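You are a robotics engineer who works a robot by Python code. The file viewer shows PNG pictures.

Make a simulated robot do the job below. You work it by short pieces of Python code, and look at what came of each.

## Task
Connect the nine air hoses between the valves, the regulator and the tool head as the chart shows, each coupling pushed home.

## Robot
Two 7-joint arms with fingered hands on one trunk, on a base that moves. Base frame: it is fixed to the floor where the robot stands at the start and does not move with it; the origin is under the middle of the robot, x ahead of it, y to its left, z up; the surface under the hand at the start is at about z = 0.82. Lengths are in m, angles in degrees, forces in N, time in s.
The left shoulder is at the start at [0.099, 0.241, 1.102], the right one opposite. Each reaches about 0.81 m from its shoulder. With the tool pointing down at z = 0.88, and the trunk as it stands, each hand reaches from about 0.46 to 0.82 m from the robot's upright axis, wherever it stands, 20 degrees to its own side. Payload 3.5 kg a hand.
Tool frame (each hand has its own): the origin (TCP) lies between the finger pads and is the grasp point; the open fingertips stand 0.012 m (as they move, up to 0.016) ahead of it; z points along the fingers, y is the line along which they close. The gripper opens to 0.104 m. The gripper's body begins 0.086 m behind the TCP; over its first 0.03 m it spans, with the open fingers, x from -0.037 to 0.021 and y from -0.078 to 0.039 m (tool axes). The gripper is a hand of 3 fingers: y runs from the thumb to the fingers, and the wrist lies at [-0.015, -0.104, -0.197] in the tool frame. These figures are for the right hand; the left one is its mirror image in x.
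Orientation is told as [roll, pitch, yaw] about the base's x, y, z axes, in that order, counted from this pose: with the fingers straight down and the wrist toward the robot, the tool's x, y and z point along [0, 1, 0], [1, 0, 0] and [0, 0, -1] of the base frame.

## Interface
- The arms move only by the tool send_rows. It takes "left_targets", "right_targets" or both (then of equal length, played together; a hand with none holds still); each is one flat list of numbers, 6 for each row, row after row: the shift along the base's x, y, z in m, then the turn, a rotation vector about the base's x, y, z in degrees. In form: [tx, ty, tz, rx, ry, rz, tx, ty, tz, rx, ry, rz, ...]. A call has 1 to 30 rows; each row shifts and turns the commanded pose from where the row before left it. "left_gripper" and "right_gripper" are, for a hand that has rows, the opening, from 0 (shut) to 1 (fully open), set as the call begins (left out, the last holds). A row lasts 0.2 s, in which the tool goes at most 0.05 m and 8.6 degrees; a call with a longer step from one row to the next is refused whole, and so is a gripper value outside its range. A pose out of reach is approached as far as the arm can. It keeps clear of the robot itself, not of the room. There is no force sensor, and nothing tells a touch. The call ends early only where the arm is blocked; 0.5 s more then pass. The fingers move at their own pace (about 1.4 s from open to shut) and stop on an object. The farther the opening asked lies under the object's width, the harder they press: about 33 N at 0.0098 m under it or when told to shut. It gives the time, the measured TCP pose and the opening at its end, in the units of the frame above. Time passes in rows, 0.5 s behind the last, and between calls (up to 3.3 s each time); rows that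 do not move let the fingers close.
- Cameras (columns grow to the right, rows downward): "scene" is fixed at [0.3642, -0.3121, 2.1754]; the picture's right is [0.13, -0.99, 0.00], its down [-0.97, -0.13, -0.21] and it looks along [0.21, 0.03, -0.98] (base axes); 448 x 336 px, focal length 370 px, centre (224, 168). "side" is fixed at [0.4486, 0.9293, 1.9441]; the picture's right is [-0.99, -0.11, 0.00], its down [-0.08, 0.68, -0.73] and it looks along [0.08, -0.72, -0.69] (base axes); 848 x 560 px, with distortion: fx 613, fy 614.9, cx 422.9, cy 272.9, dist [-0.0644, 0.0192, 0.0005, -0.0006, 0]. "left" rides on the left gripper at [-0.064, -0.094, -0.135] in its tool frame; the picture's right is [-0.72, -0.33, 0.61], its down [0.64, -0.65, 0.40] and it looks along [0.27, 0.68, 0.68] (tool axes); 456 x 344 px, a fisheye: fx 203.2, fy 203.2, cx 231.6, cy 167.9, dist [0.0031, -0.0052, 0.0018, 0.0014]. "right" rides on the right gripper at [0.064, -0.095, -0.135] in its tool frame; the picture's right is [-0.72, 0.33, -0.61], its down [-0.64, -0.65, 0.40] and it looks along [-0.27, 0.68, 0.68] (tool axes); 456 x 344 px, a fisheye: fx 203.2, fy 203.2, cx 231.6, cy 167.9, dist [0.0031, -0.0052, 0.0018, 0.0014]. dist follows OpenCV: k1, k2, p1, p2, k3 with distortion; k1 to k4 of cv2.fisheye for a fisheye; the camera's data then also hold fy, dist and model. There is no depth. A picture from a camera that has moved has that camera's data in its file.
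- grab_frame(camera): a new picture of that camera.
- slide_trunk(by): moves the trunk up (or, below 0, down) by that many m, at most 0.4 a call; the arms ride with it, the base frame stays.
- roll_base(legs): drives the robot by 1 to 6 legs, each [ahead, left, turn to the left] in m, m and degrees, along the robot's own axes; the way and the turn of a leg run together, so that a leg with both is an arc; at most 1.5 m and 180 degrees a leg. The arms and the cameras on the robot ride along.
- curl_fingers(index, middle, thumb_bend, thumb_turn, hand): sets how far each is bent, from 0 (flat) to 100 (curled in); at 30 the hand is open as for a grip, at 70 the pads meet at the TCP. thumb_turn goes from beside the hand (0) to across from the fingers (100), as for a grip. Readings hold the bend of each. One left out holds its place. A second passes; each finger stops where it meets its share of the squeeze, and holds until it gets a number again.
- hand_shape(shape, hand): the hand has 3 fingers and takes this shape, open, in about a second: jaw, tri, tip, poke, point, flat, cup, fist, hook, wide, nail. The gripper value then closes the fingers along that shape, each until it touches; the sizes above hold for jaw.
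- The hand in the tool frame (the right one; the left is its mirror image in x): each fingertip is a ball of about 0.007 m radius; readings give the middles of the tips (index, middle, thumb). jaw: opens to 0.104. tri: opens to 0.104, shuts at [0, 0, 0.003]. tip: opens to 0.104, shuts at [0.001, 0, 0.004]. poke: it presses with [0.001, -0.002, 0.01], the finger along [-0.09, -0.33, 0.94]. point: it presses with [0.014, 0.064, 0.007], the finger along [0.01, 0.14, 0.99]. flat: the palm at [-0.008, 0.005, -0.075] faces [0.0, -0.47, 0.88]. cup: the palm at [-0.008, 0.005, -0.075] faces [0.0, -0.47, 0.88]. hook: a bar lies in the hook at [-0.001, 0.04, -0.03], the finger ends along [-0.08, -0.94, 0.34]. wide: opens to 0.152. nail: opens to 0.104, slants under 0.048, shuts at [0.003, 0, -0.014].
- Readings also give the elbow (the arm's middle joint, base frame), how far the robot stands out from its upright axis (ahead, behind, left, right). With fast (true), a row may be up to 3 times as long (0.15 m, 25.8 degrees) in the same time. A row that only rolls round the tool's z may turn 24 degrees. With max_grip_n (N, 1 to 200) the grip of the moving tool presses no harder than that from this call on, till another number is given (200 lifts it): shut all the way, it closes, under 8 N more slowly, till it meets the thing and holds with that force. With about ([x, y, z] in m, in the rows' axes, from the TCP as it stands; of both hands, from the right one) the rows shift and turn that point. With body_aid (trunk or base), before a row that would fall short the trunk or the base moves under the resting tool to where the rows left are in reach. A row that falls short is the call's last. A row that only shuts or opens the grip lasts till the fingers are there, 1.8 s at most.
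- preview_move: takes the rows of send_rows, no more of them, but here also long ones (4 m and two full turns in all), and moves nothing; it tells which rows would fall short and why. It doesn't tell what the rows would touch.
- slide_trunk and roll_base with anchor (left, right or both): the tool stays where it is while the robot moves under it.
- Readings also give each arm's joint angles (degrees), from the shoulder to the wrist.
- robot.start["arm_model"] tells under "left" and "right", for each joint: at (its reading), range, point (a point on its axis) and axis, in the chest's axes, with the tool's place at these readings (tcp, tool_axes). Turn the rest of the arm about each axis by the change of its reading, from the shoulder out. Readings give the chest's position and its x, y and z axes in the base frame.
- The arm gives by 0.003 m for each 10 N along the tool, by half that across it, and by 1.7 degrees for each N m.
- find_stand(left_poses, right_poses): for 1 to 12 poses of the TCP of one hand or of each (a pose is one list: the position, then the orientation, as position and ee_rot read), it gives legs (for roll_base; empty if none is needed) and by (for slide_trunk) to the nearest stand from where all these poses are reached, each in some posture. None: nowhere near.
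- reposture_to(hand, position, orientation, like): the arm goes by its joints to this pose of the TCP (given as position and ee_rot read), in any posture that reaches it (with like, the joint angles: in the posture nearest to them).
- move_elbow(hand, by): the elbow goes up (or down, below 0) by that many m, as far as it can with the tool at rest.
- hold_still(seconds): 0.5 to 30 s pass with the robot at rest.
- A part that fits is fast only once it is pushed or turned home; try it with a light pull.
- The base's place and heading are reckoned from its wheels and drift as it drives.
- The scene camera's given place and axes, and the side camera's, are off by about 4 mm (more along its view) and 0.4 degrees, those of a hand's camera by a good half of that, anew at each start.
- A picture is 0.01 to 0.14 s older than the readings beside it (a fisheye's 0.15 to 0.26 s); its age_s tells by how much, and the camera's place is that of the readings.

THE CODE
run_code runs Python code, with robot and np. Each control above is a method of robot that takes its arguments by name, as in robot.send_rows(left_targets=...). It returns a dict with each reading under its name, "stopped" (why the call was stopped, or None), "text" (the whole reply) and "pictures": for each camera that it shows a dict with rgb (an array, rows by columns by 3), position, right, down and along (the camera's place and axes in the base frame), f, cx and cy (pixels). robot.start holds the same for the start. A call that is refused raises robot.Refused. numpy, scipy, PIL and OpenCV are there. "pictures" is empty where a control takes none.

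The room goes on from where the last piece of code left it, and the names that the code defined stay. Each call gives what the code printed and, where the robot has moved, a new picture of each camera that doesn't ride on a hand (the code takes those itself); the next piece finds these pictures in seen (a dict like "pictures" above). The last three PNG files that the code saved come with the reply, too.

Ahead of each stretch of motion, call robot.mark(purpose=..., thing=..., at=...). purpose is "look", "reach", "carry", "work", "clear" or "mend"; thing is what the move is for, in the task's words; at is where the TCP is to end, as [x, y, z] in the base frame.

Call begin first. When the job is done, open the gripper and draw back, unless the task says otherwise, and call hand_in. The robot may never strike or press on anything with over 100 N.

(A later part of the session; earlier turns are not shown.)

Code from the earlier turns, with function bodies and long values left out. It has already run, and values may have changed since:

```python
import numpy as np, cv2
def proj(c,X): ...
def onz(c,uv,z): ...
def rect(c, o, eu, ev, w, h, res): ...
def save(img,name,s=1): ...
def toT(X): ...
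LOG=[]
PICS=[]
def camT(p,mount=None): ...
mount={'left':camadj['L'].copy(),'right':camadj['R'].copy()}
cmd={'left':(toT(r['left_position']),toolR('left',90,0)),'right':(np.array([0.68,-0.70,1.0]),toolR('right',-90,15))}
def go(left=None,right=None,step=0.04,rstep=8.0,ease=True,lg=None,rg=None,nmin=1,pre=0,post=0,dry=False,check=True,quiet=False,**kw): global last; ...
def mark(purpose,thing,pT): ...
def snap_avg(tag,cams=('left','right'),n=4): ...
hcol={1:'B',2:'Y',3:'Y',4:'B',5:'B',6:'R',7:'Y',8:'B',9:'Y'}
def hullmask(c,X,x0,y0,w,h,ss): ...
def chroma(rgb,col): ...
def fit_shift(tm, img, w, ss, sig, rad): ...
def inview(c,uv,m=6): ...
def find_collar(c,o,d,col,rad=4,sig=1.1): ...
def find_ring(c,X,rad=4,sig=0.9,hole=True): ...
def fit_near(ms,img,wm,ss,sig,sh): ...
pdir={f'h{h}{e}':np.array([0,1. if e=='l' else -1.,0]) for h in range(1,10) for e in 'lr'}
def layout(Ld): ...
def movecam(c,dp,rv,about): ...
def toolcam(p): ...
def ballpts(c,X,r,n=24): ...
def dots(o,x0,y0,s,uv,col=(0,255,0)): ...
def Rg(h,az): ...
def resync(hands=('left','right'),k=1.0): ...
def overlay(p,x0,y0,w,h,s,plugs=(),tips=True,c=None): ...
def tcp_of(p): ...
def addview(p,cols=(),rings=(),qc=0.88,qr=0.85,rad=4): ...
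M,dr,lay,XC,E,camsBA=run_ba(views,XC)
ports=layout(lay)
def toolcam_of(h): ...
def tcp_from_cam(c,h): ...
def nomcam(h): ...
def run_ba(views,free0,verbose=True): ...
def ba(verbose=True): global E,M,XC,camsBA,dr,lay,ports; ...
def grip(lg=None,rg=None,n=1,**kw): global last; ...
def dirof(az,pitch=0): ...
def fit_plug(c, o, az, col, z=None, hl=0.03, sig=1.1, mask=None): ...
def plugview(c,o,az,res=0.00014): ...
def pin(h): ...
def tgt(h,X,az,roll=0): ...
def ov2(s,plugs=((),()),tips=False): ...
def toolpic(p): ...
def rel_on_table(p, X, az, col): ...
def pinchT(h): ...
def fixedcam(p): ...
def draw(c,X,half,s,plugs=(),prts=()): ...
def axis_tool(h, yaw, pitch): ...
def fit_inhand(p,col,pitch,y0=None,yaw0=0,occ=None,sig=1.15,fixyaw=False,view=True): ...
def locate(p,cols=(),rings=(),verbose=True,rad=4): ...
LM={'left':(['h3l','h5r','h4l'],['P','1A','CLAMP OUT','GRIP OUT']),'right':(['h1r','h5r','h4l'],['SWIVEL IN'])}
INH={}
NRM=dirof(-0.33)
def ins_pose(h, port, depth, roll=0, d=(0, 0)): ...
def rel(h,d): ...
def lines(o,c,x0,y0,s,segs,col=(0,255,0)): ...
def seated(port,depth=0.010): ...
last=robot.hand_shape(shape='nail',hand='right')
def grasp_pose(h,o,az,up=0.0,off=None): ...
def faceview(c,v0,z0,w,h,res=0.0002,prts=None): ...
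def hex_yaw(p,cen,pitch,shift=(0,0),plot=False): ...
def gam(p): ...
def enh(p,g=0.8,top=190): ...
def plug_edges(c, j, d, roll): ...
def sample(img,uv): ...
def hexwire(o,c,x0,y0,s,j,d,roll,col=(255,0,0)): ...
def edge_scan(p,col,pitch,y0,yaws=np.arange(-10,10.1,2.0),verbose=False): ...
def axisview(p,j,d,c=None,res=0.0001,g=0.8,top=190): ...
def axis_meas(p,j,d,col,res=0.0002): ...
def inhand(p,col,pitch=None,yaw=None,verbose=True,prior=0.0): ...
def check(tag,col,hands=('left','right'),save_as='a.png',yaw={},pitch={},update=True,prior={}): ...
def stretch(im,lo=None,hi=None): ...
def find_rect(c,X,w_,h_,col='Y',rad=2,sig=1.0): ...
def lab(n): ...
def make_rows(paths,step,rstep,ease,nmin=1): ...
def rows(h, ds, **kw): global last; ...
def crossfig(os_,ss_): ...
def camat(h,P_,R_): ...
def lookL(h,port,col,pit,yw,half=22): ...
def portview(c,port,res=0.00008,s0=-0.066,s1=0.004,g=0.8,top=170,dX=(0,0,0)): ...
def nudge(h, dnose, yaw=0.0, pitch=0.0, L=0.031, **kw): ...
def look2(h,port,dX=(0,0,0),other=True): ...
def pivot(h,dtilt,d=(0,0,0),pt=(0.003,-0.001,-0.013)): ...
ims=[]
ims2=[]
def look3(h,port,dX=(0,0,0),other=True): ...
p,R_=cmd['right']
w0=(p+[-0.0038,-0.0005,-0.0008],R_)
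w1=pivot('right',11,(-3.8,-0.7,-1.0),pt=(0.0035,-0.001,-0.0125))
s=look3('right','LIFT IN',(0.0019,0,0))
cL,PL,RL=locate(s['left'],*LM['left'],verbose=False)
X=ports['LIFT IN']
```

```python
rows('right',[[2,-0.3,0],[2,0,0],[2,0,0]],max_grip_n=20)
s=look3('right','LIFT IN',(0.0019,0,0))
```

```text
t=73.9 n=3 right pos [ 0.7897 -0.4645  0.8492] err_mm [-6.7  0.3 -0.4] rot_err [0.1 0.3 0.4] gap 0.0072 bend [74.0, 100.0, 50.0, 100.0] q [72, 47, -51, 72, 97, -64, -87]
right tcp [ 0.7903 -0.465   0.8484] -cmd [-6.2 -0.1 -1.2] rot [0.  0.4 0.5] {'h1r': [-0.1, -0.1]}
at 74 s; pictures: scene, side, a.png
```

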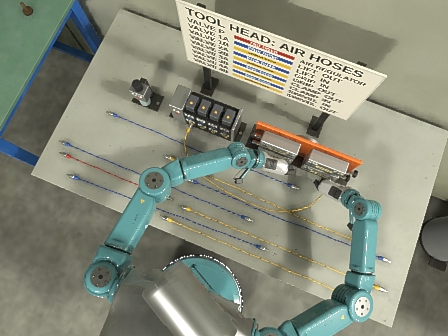

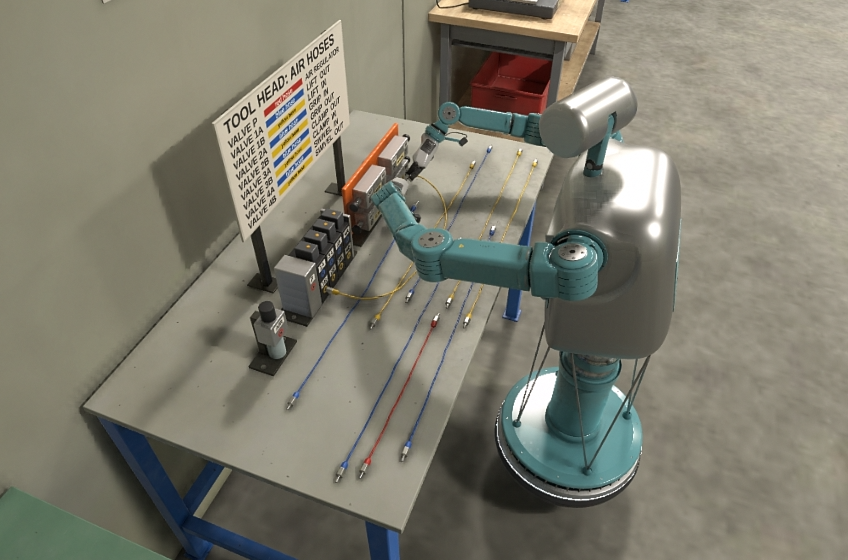

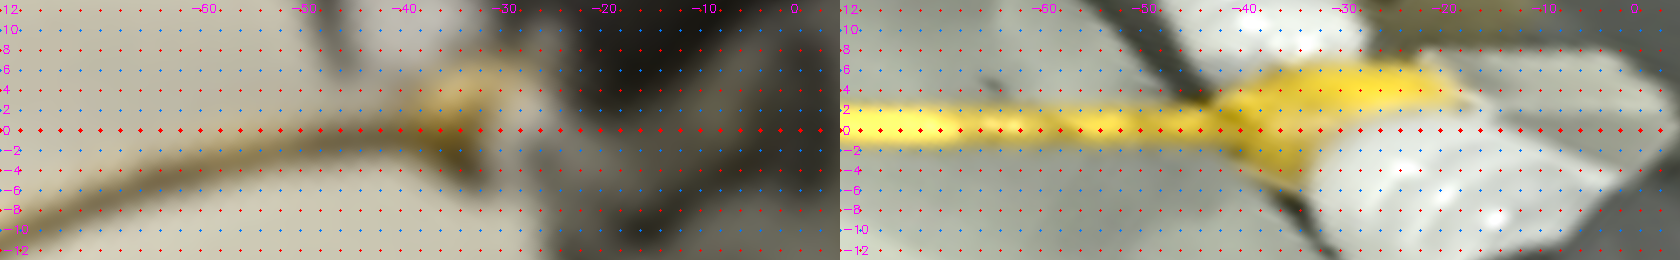

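```python
s=snap_avg('chk',('side','right','left'),n=24)
cD=fixedcam(s['side'])
for n in('P','AIR','1A','2B','3B','2A'):
    o=find_ring(cD,ports[n],rad=3); print(n,np.round(o[0]-proj(cD,ports[n]),2),round(o[1],2))
j,d=seated('1B',0.010); o=find_collar(cD,j,d,'Y',rad=4); print(o)
ds=np.arange(0.002,0.016,0.0005); e=[np.linalg.norm(proj(cD,seated('1B',x)[0]-0.007*NRM)-o[0]) for x in ds]; print('depth',ds[np.argmin(e)],min(e))
a=draw(enh(cD,0.8,220),ports['1B']-0.02*NRM,20,18,[seated('1B',0.010)],[ports['1B'],ports['P'],ports['1A'],ports['2B']])
b=draw(enh(cD,0.8,220),ports['1B']-0.02*NRM,20,18)
save(np.hstack([a,b]),'a.png')
save(np.hstack([enh(s['left'])['rgb'],enh(s['right'])['rgb']]),'b.png',2)
print(last['chest position'])
for c_,r_ in LOG[-16:]: print(r_['time_s'],toT(r_['chest position']),c_['right'][0],toT(r_['right_position']),r_['right_fingertips'][0],r_['right_fingertips'][2])
```

```text
P [-0.07 -0.09] 0.62
AIR [-0.01  0.  ] 0.73
1A [-0.02 -0.46] 0.52
2B [-0.15 -0.3 ] 0.53
3B [ 0.04 -0.12] 0.67
2A [-5.61 -3.8 ] 0.21
(array([335.1427, 291.3744]), np.float64(0.8490200968203307))
depth 0.0095 0.144909184522105
[0.1648, -0.2209, 1.106]
56.2 [ 0.2158 -0.1728  1.1056] [ 0.7826 -0.4618  0.8442] [ 0.7806 -0.4622  0.8432] [0.0041, 0.01, -0.0136] [0.0041, -0.0131, -0.0144]
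57.3 [ 0.2158 -0.1729  1.1056] [ 0.7826 -0.4618  0.8442] [ 0.7806 -0.4619  0.8436] [0.0041, 0.01, -0.0136] [0.0041, -0.0131, -0.0144]
58.3 [ 0.2163 -0.1727  1.1055] [ 0.7718 -0.4642  0.8477] [ 0.7709 -0.4649  0.8466] [0.0033, 0.0102, -0.0135] [0.0022, -0.0143, -0.0151]
59.8 [ 0.2157 -0.1735  1.1061] [ 0.7843 -0.4638  0.8479] [ 0.7793 -0.4653  0.8476] [0.0037, 0.0088, -0.0137] [0.0033, -0.0133, -0.0144]
61.4 [ 0.216  -0.1735  1.1061] [ 0.7833 -0.463   0.8466] [ 0.7794 -0.4626  0.8453] [0.0032, 0.0096, -0.0144] [0.0033, -0.0133, -0.0144]
62.2 [ 0.2154 -0.1731  1.1068] [ 0.7773 -0.465   0.8464] [ 0.7763 -0.4647  0.8459] [0.0032, 0.0096, -0.0144] [0.0033, -0.0133, -0.0144]
62.9 [ 0.2153 -0.1732  1.1068] [ 0.777  -0.465   0.8458] [ 0.776  -0.4647  0.8458] [0.0032, 0.0096, -0.0144] [0.0028, -0.0132, -0.014]
64.2 [ 0.215  -0.1729  1.1069] [ 0.784  -0.4648  0.845 ] [ 0.7829 -0.4661  0.8463] [0.0032, 0.0096, -0.0144] [0.0031, -0.0133, -0.0151]
65.6 [ 0.2133 -0.1726  1.1054] [ 0.7955 -0.464   0.8452] [ 0.7858 -0.4643  0.8445] [0.0032, 0.0096, -0.0144] [0.0043, -0.0114, -0.0153]
67.5 [ 0.217  -0.1723  1.1051] [ 0.7895 -0.464   0.846 ] [ 0.7867 -0.4653  0.8466] [0.0044, 0.0105, -0.0126] [0.0032, -0.0129, -0.0151]
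68.4 [ 0.2147 -0.1729  1.1061] [ 0.7965 -0.4635  0.8463] [ 0.7888 -0.4654  0.8459] [0.0033, 0.0099, -0.0148] [0.0027, -0.0118, -0.0153]
69.4 [ 0.2156 -0.1727  1.1054] [ 0.786  -0.4639  0.8463] [ 0.7862 -0.4659  0.8465] [0.0057, 0.0093, -0.0131] [0.0027, -0.0118, -0.0153]
70.3 [ 0.2155 -0.1725  1.1054] [ 0.7833 -0.4645  0.8463] [ 0.7838 -0.4664  0.846 ] [0.005, 0.0097, -0.0129] [0.0022, -0.0115, -0.015]
71.5 [ 0.2148 -0.1731  1.1049] [ 0.7923 -0.4639  0.8491] [ 0.7874 -0.4642  0.8469] [0.0036, 0.01, -0.0137] [0.0041, -0.0115, -0.0147]
73.0 [ 0.2174 -0.1735  1.1055] [ 0.7904 -0.4646  0.8496] [ 0.7883 -0.4645  0.8487] [0.0036, 0.01, -0.0137] [0.0045, -0.0137, -0.015]
73.9 [ 0.2143 -0.1733  1.106 ] [ 0.7964 -0.4649  0.8496] [ 0.7897 -0.4645  0.8492] [0.0036, 0.01, -0.0137] [0.0039, -0.012, -0.0155]
at 74 s; pictures: a.png, b.png
```

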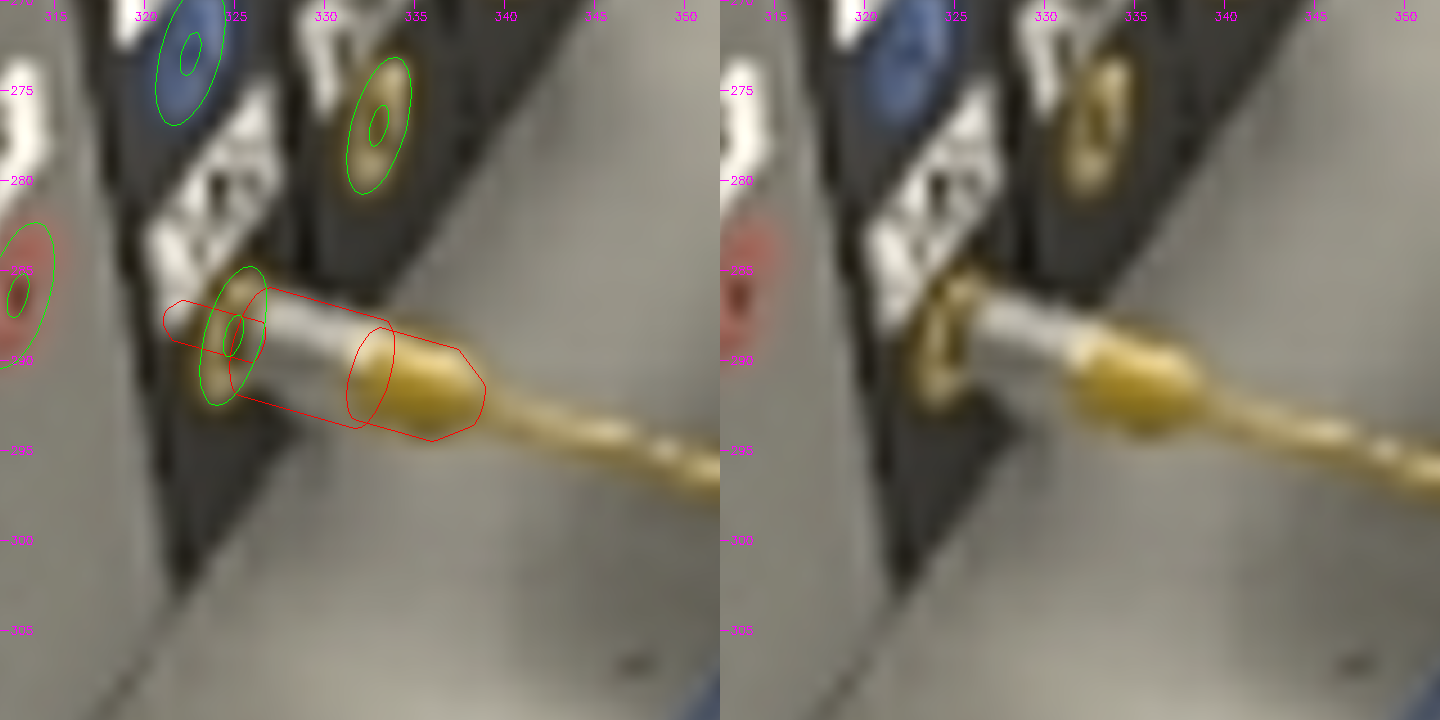

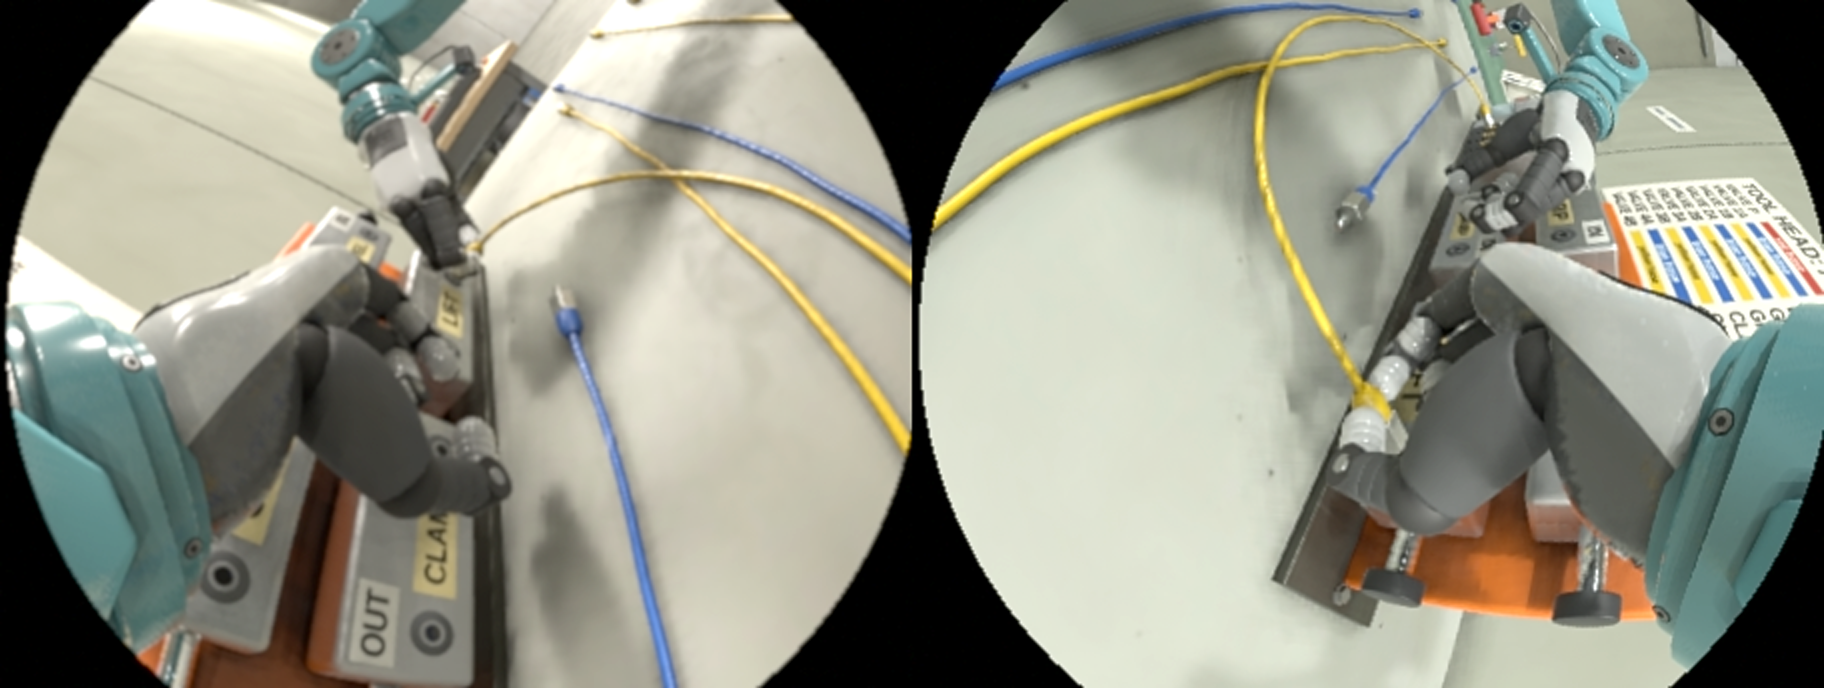

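```python
rows('right',[[2,0,0],[2,0,0]],max_grip_n=28)
s=look3('right','LIFT IN',(0.0019,0,0))
```

```text
t=74.5 n=2 right pos [ 0.7905 -0.4643  0.8497] err_mm [-9.9  0.5  0.1] rot_err [-0.   0.5  0.4] gap 0.0076 bend [75.0, 100.0, 50.0, 100.0] q [72, 47, -51, 71, 97, -64, -88]
right tcp [ 0.7914 -0.4649  0.848 ] -cmd [-9.  -0.  -1.6] rot [-0.   0.4  0.5] {'h1r': [-0.1, 0.0]}
at 75 s; pictures: scene, side, a.png
```

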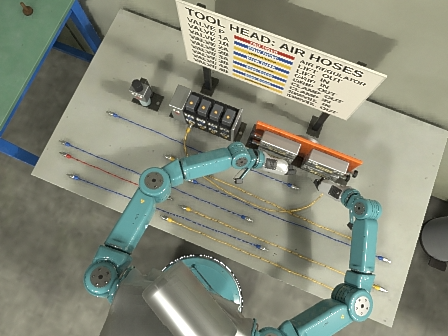

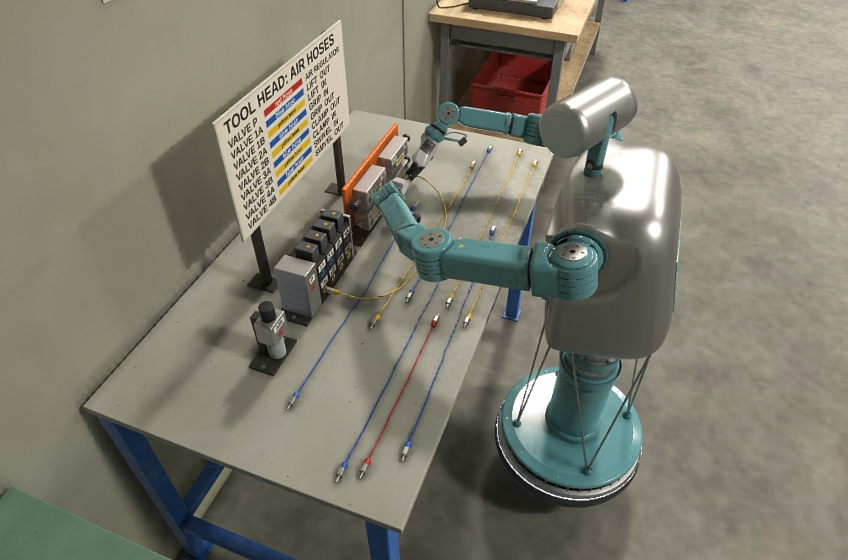

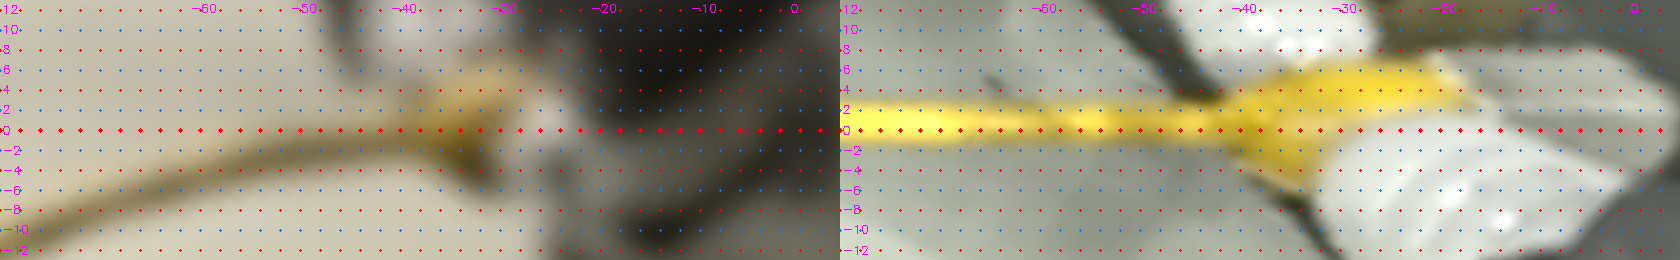

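```python
rows('right',[[-5,0,0],[-5,0,0],[-3.5,0,0]])
s=look3('right','LIFT IN',(0.0019,0,0))
```

```text
t=75.6 n=3 right pos [ 0.7876 -0.4646  0.85  ] err_mm [0.7 0.3 0.4] rot_err [ 0.1  0.1 -0. ] gap 0.0058 bend [74.0, 100.0, 50.0, 100.0] q [71, 48, -50, 74, 97, -63, -86]
right tcp [ 0.7881 -0.4662  0.8493] -cmd [ 1.2 -1.4 -0.3] rot [0.  0.1 0. ] {'h1r': [0.1, 0.6]}
at 76 s; pictures: scene, side, a.png
```

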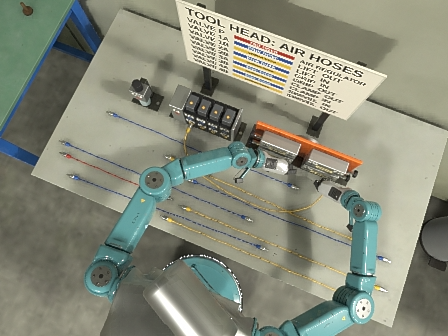

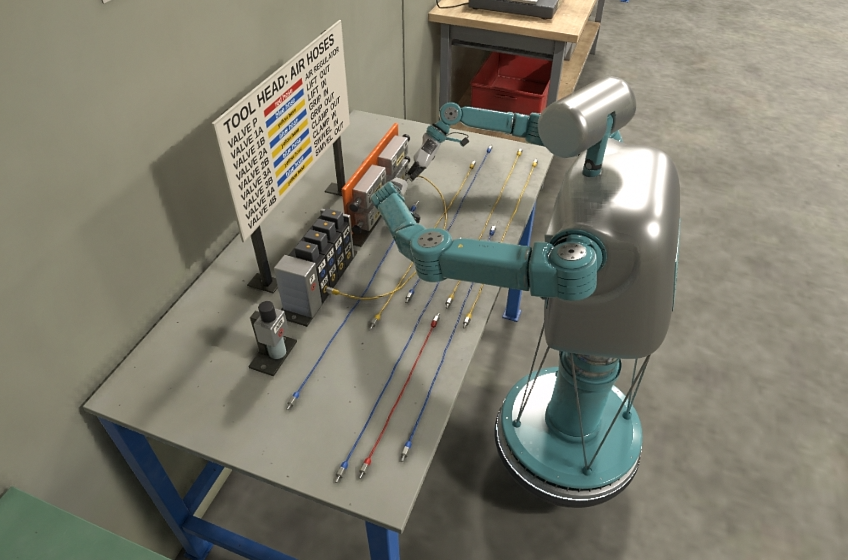

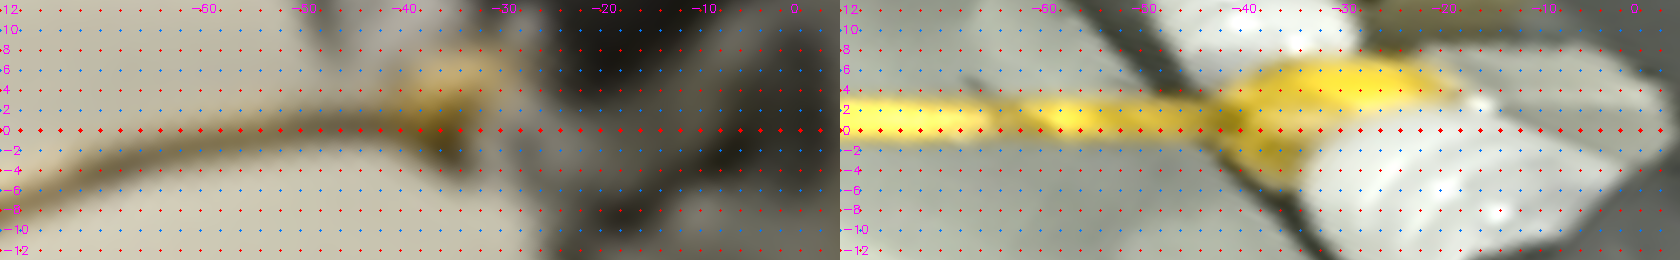

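```python
rows('right',[[-1.5,0,-0.3],[-1.2,0,0]])
s=look3('right','LIFT IN',(0.0019,0,0))
print(last['right_fingertips'],toT(last['chest position']))
```

```text
t=76.4 n=2 right pos [ 0.7819 -0.4652  0.8493] err_mm [-2.3 -0.3 -0. ] rot_err [ 0.1  0.2 -0. ] gap 0.0057 bend [74.0, 100.0, 50.0, 100.0] q [71, 49, -50, 75, 97, -63, -85]
right tcp [ 0.7836 -0.4656  0.8488] -cmd [-0.7 -0.7 -0.5] rot [ 0.1  0.2 -0. ] {'h1r': [0.3, 1.5]}
[[0.0028, 0.0115, -0.0133], [-0.0076, -0.003, -0.059], [0.0028, -0.0117, -0.0157]] [ 0.2173 -0.1726  1.1048]
at 76 s; pictures: scene, side, a.png
```

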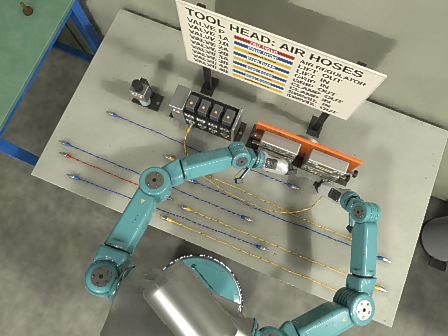

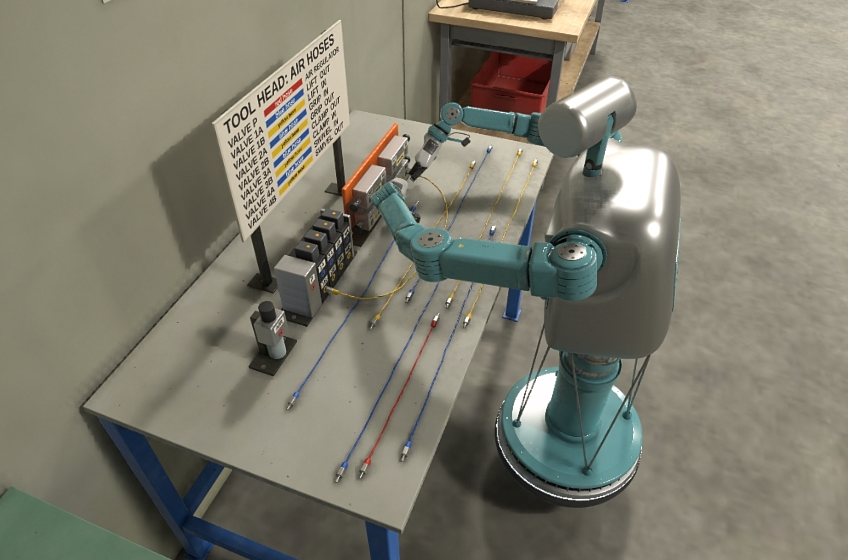

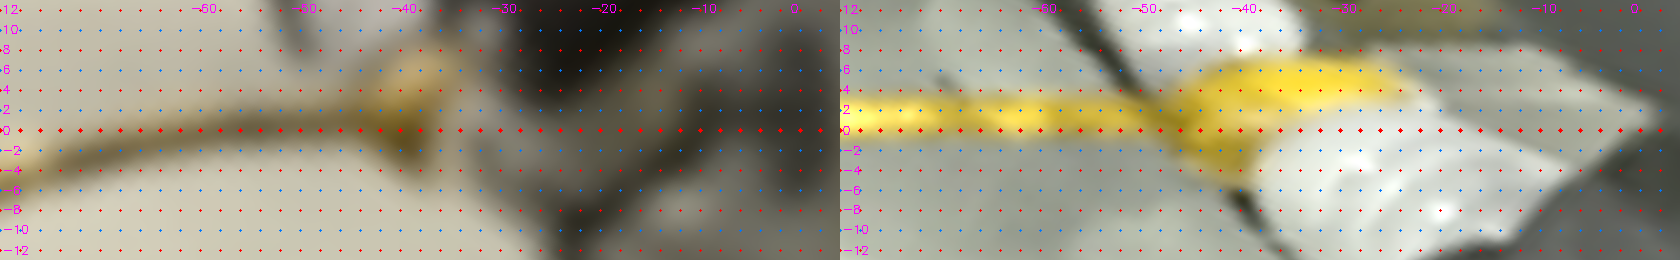

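```python
ims=[]
for k,n in((14,'h3r'),(27,'h3r'),(12,'h3r'),(25,'h3r'),(88,'h1r'),(13,'h3l')):
    p=PICS[k]; c=camT(p,mount[p['name']]); d=pdir[n]; o=XC[n]
    f=find_collar(c,o+0.007*d,d,hcol[int(n[1])],rad=7); o=onz(c,f[0],o[2]); j=o+0.007*d
    w=c['position']-j; print(k,n,np.linalg.norm(w).round(3),np.degrees(np.arccos(w@d/np.linalg.norm(w))).round(0)); w-=d*(w@d); w/=np.linalg.norm(w); e=np.cross(d,w)
    im=rect(enh(c,0.9,210),j-0.02*d-0.012*e,d,e,0.058,0.024,0.00007)
    for s_ in np.arange(-0.02,0.038,0.002):
        for t in(-0.003,0.003): cv2.circle(im,(int((s_+0.02)/0.00007),int((t+0.012)/0.00007)),1,(255,0,0),-1)
    for s_ in np.arange(-0.01,0.036,0.005): cv2.putText(im,'%d'%round(s_*1000),(int((s_+0.02)/0.00007)-6,12),0,0.4,(255,0,255),1)
    ims.append(im)
save(np.vstack([np.hstack(ims[i:i+2]) for i in(0,2,4)]),'a.png')
```

```text
14 h3r 0.149 94.0
27 h3r 0.148 89.0
12 h3r 0.122 90.0
25 h3r 0.127 88.0
88 h1r 0.217 143.0
13 h3l 0.246 140.0
at 76 s; pictures: a.png
```

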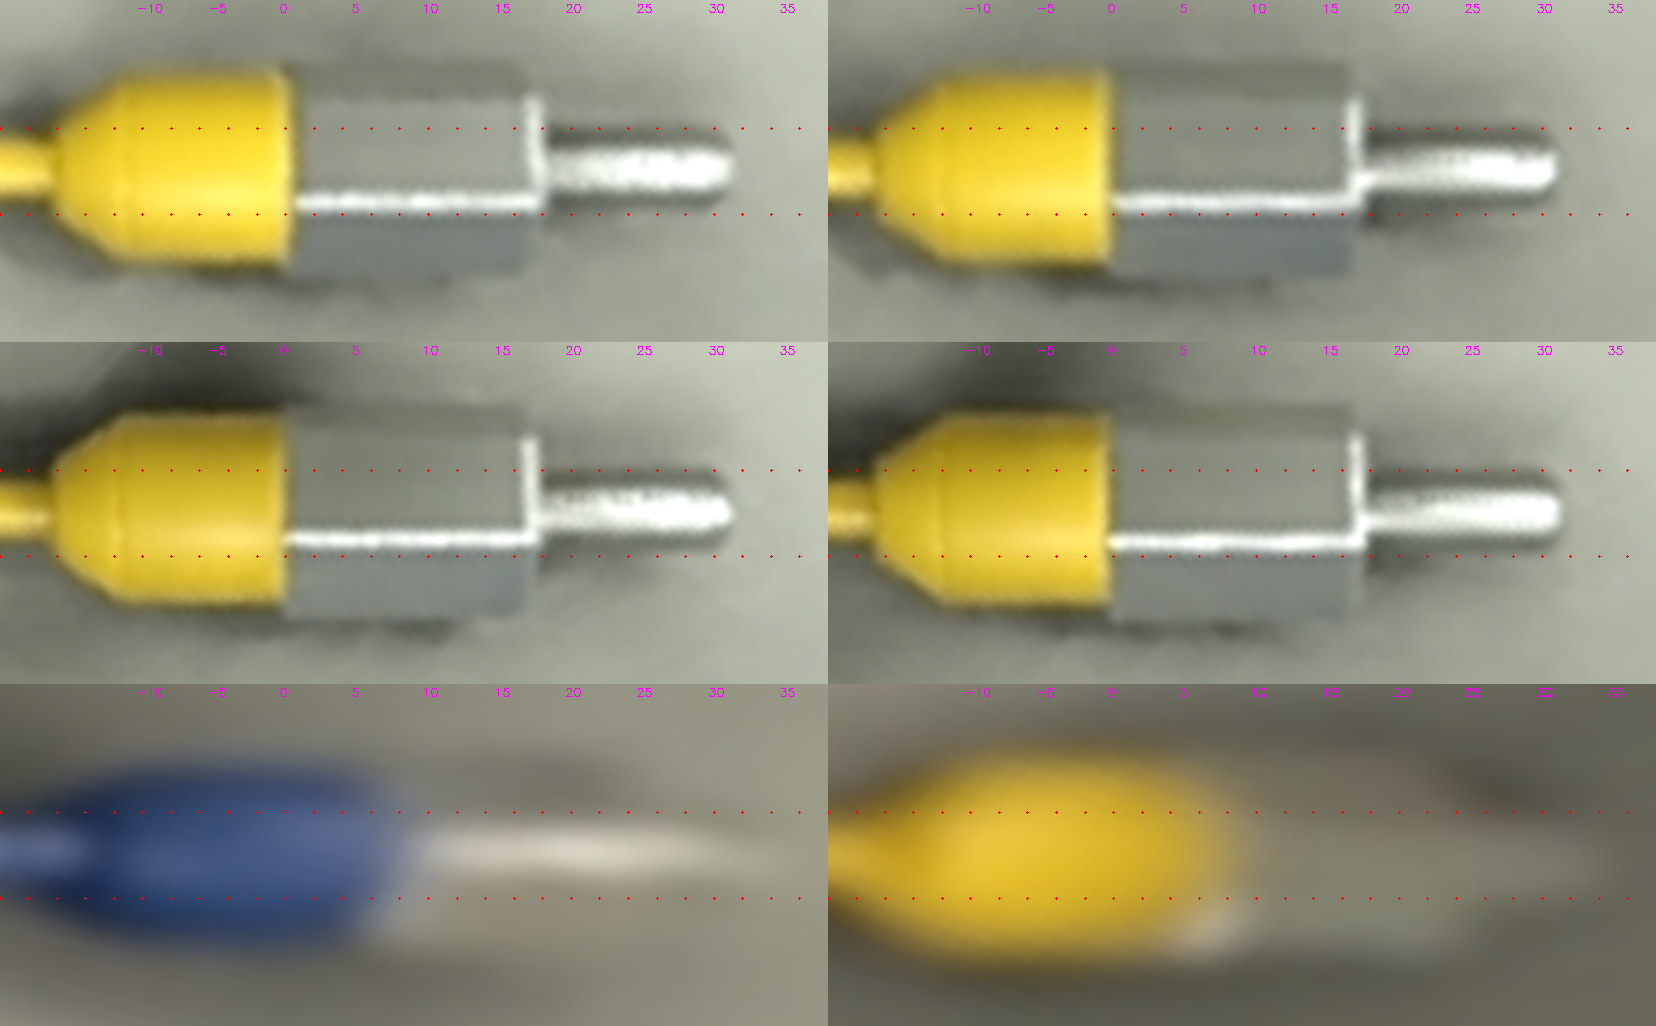

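```python
mark('mend','yellow hose plug at LIFT IN',cmd['right'][0]+[-0.016,0,0])
rows('right',[[-4,0,0],[-7,0,0],[-5,0,0]],max_grip_n=16)
s=look3('right','LIFT IN',(0.0,0,0))
cL,PL,RL=locate(s['left'],*LM['left'],verbose=False); cR,PR,RR=locate(s['right'],*LM['right'],verbose=False); X=ports['LIFT IN']
save(np.hstack([draw(enh(cL,0.8,170),X-0.012*NRM,18,20,[],[X]),draw(enh(cR),X-0.02*NRM,60,6,[],[X])]),'b.png')
```

```text
t=77.5 n=3 right pos [ 0.7665 -0.4665  0.8503] err_mm [-1.8 -1.6  1. ] rot_err [ 0.1 -0.  -0.1] gap 0.0072 bend [74.0, 100.0, 50.0, 100.0] q [68, 52, -50, 81, 97, -62, -83]
right tcp [ 0.7672 -0.467   0.8493] -cmd [-1.  -2.1  0. ] rot [ 0.1  0.  -0.2] {'h1r': [-0.0, 0.5]}
at 78 s; pictures: scene, side, a.png, b.png
```

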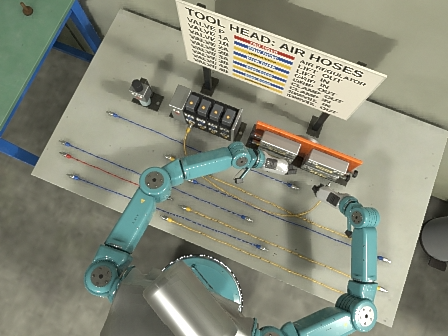

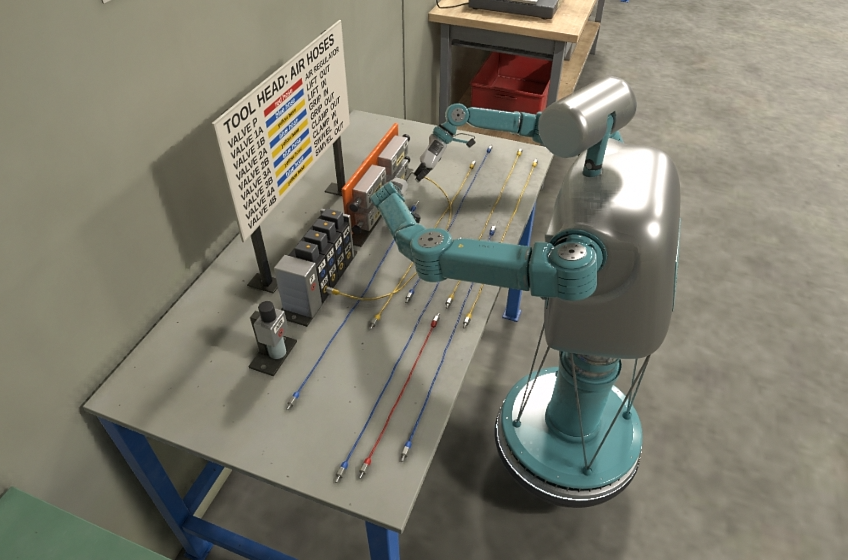

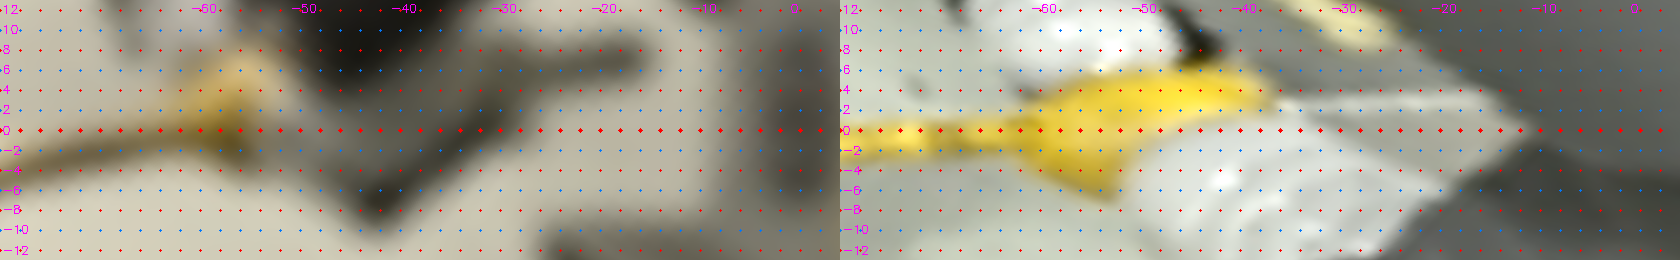

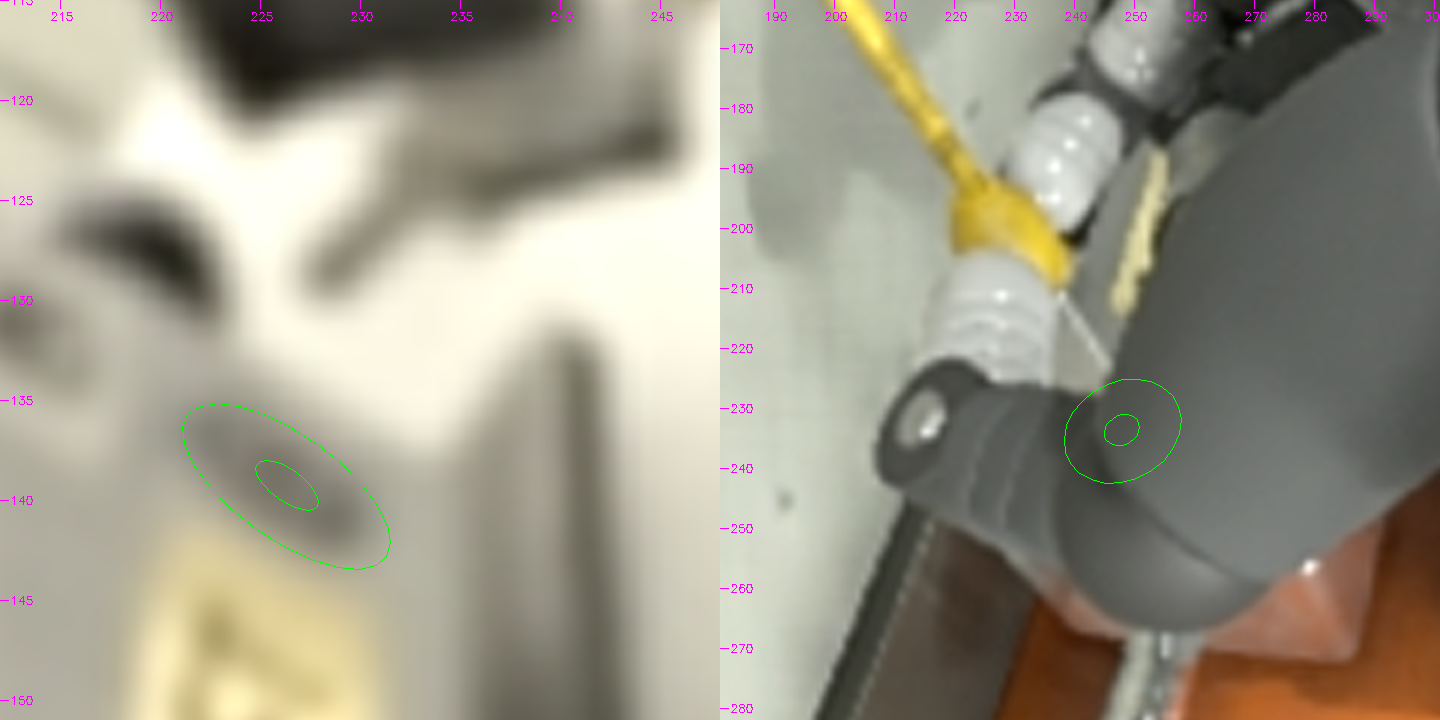

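```python
INH['right']=(np.array([-0.002,-0.001,-0.0097]),cmd['right'][1].T@dirof(-4.6,7.9))
w=nudge('right',[10,3.2,-5.9],yaw=4.3,pitch=-7.9); print(w[0]-cmd['right'][0],np.degrees(np.arcsin(w[1][0,2])))
go(right=[w],nmin=3)
s=look3('right','LIFT IN',(0.0,0,0))
cL,PL,RL=locate(s['left'],*LM['left'],verbose=False); cR,PR,RR=locate(s['right'],*LM['right'],verbose=False); X=ports['LIFT IN']
save(np.hstack([draw(enh(cL,0.8,170),X-0.012*NRM,18,20,[],[X]),draw(enh(cR),X-0.02*NRM,60,6,[],[X])]),'b.png')
```

```text
[ 0.0082  0.0011 -0.0019] 20.044461315775184
t=78.6 n=3 right pos [ 0.774  -0.465   0.8479] err_mm [-2.4 -1.3  0.5] rot_err [ 0.2  0.  -0.1] gap 0.0071 bend [74.0, 100.0, 50.0, 100.0] q [75, 45, -51, 66, 100, -74, -89]
right tcp [ 0.7756 -0.4653  0.847 ] -cmd [-0.8 -1.6 -0.4] rot [ 0.2 -0.  -0.1] {'h1r': [-0.4, 0.3]}
at 79 s; pictures: scene, side, a.png, b.png
```

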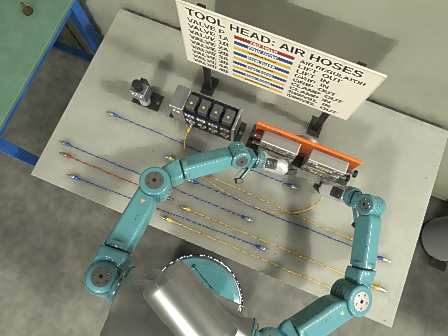

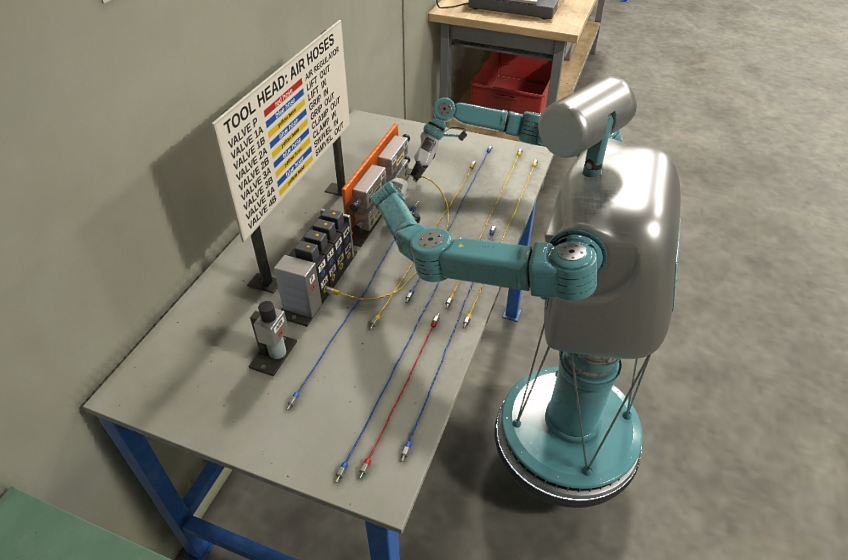

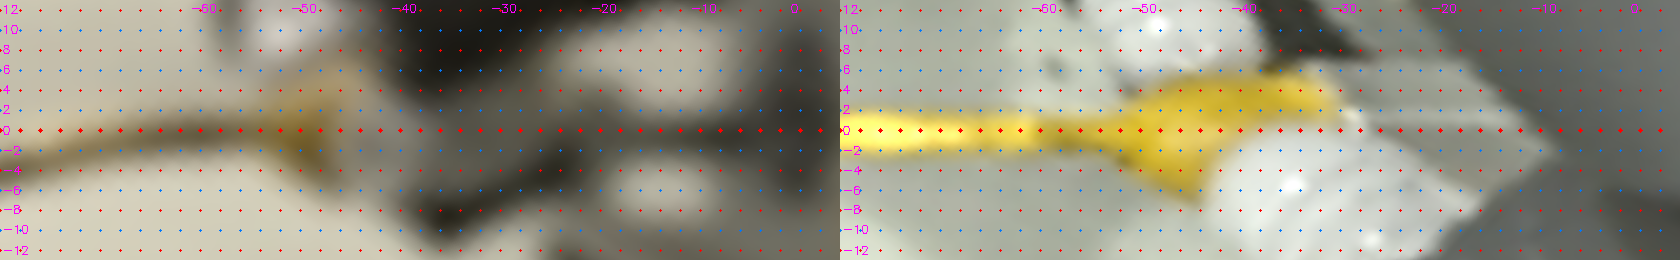

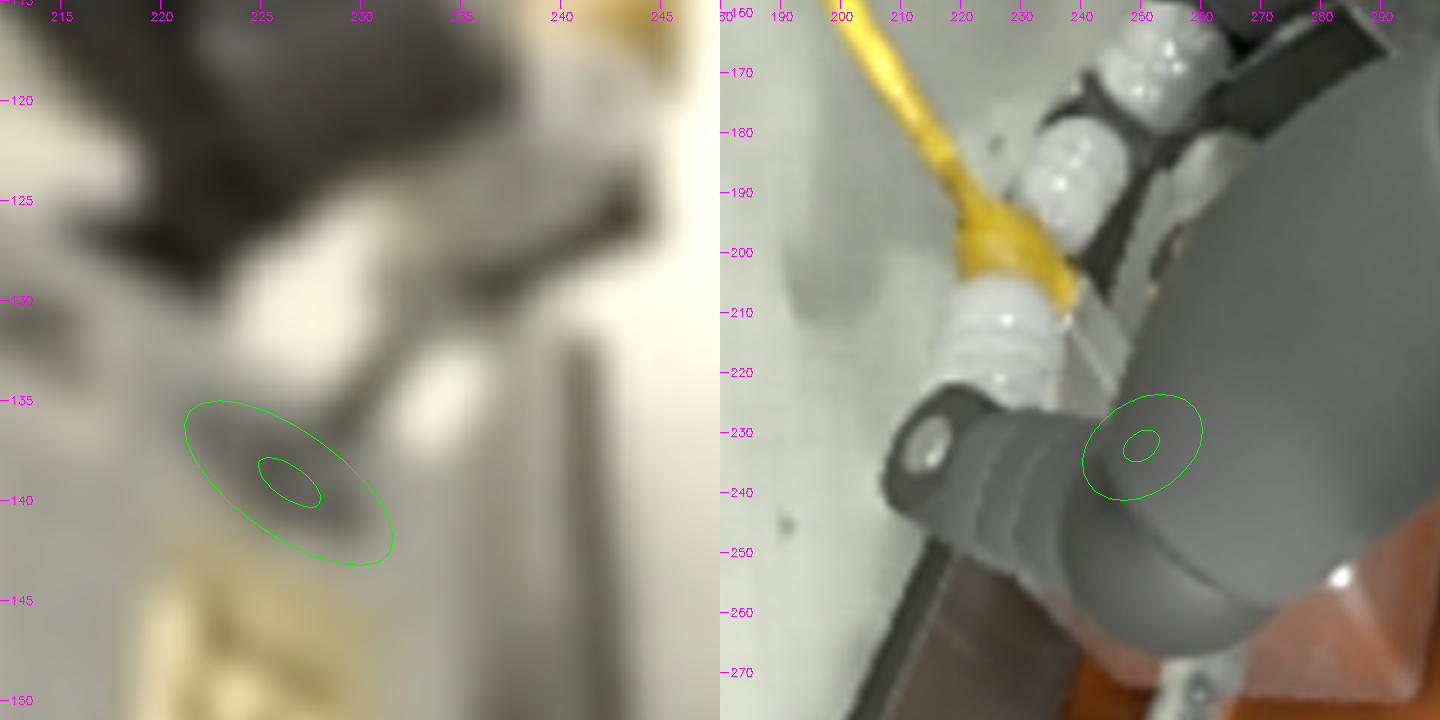

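```python
mark('work','push yellow hose plug into LIFT IN',cmd['right'][0]+[0.016,0,0])
rows('right',[[1.5,-0.4,0.9],[2.5,0,0],[2.5,0,0],[2,0,0]])
s=look3('right','LIFT IN',(0.0,0,0))
```

```text
t=79.9 n=4 right pos [ 0.7826 -0.4636  0.8488] err_mm [-2.3  0.6  0.5] rot_err [-0.  -0.1 -0.3] gap 0.0071 bend [74.0, 100.0, 50.0, 100.0] q [76, 43, -51, 62, 100, -74, -90]
right tcp [ 0.783  -0.4647  0.8486] -cmd [-1.9 -0.5  0.3] rot [ 0.  -0.1 -0.2] {'h1r': [0.0, 0.4]}
at 80 s; pictures: scene, side, a.png
```

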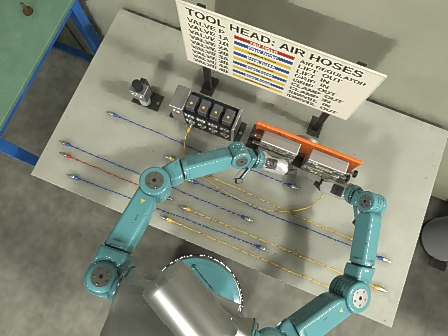

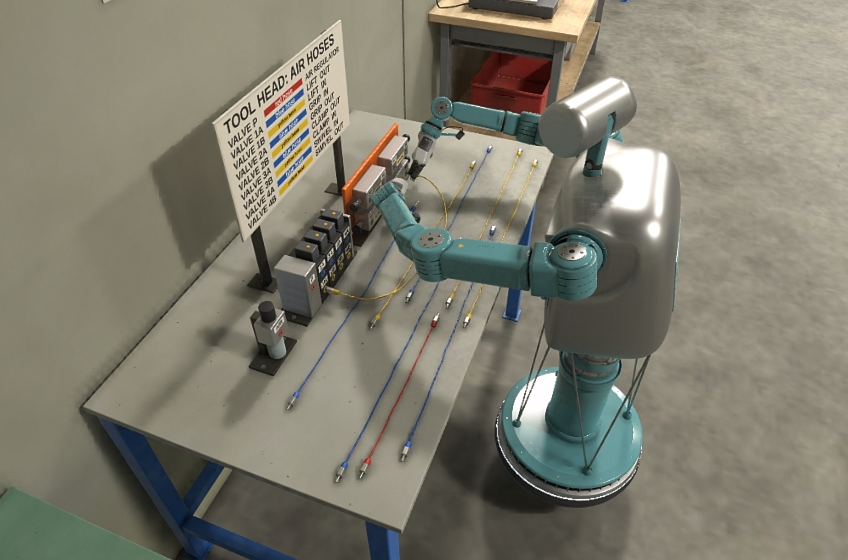

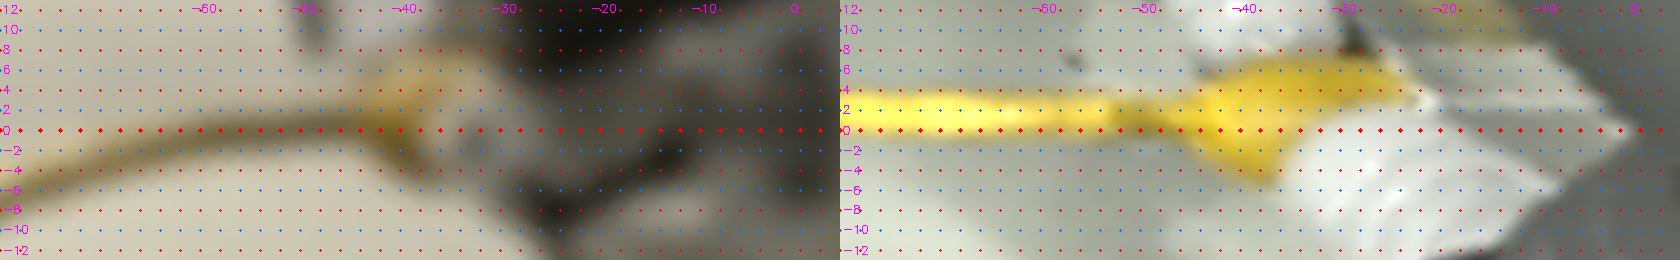

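```python
rows('right',[[2,-0.8,-0.7],[3,0,0],[3,0,0],[2,0,0]],max_grip_n=22)
s=look3('right','LIFT IN',(0.0,0,0)); print(toT(last['chest position']))
```

```text
t=81.2 n=4 right pos [ 0.7901 -0.4654  0.8475] err_mm [-4.8 -0.4 -0.1] rot_err [-0.   0.1  0.1] gap 0.0072 bend [75.0, 100.0, 50.0, 100.0] q [78, 41, -51, 58, 99, -76, -92]
right tcp [ 0.7908 -0.4656  0.8469] -cmd [-4.1 -0.6 -0.6] rot [-0.   0.1  0.1] {'h1r': [0.3, -0.1]}
[ 0.2151 -0.1724  1.1064]
at 81 s; pictures: scene, side, a.png
```

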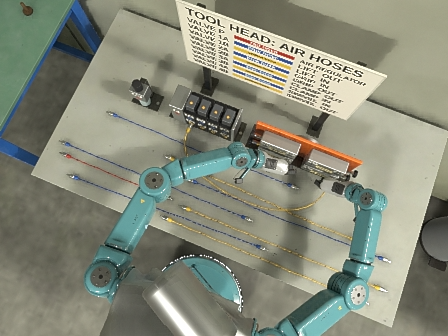

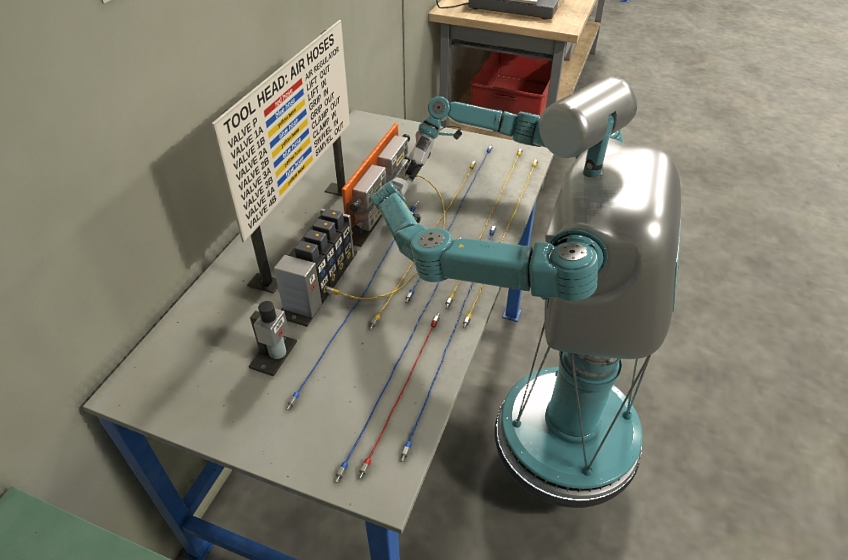

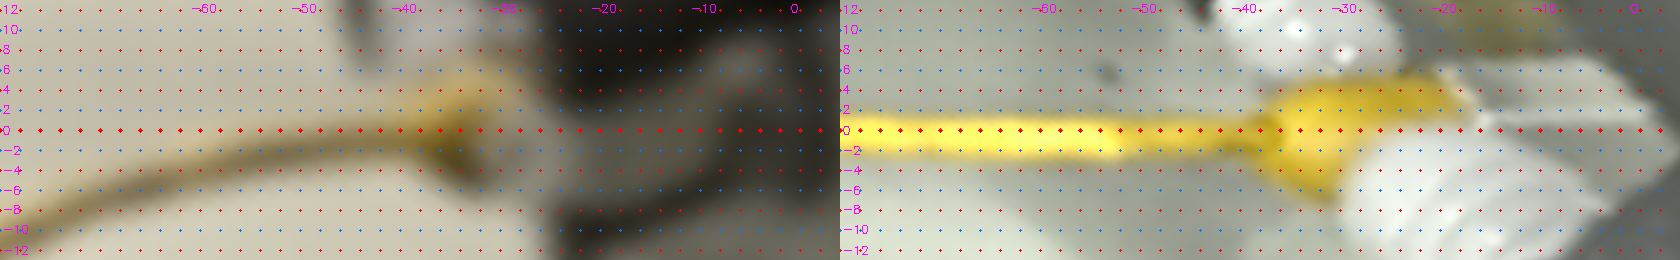

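```python
rows('right',[[2,0,0.2],[1.5,0,0]])
s=look3('right','LIFT IN',(0.0,0,0)); print(toT(last['chest position']))
```

```text
t=81.8 n=2 right pos [ 0.7915 -0.4649  0.8476] err_mm [-6.9  0.1 -0.2] rot_err [0.1 0.2 0.3] gap 0.0071 bend [75.0, 100.0, 50.0, 100.0] q [78, 40, -51, 57, 99, -76, -93]
right tcp [ 0.7919 -0.465   0.8473] -cmd [-6.5 -0.1 -0.4] rot [0.1 0.2 0.3] {'h1r': [-0.3, -0.1]}
[ 0.2137 -0.1727  1.106 ]
at 82 s; pictures: scene, side, a.png
```

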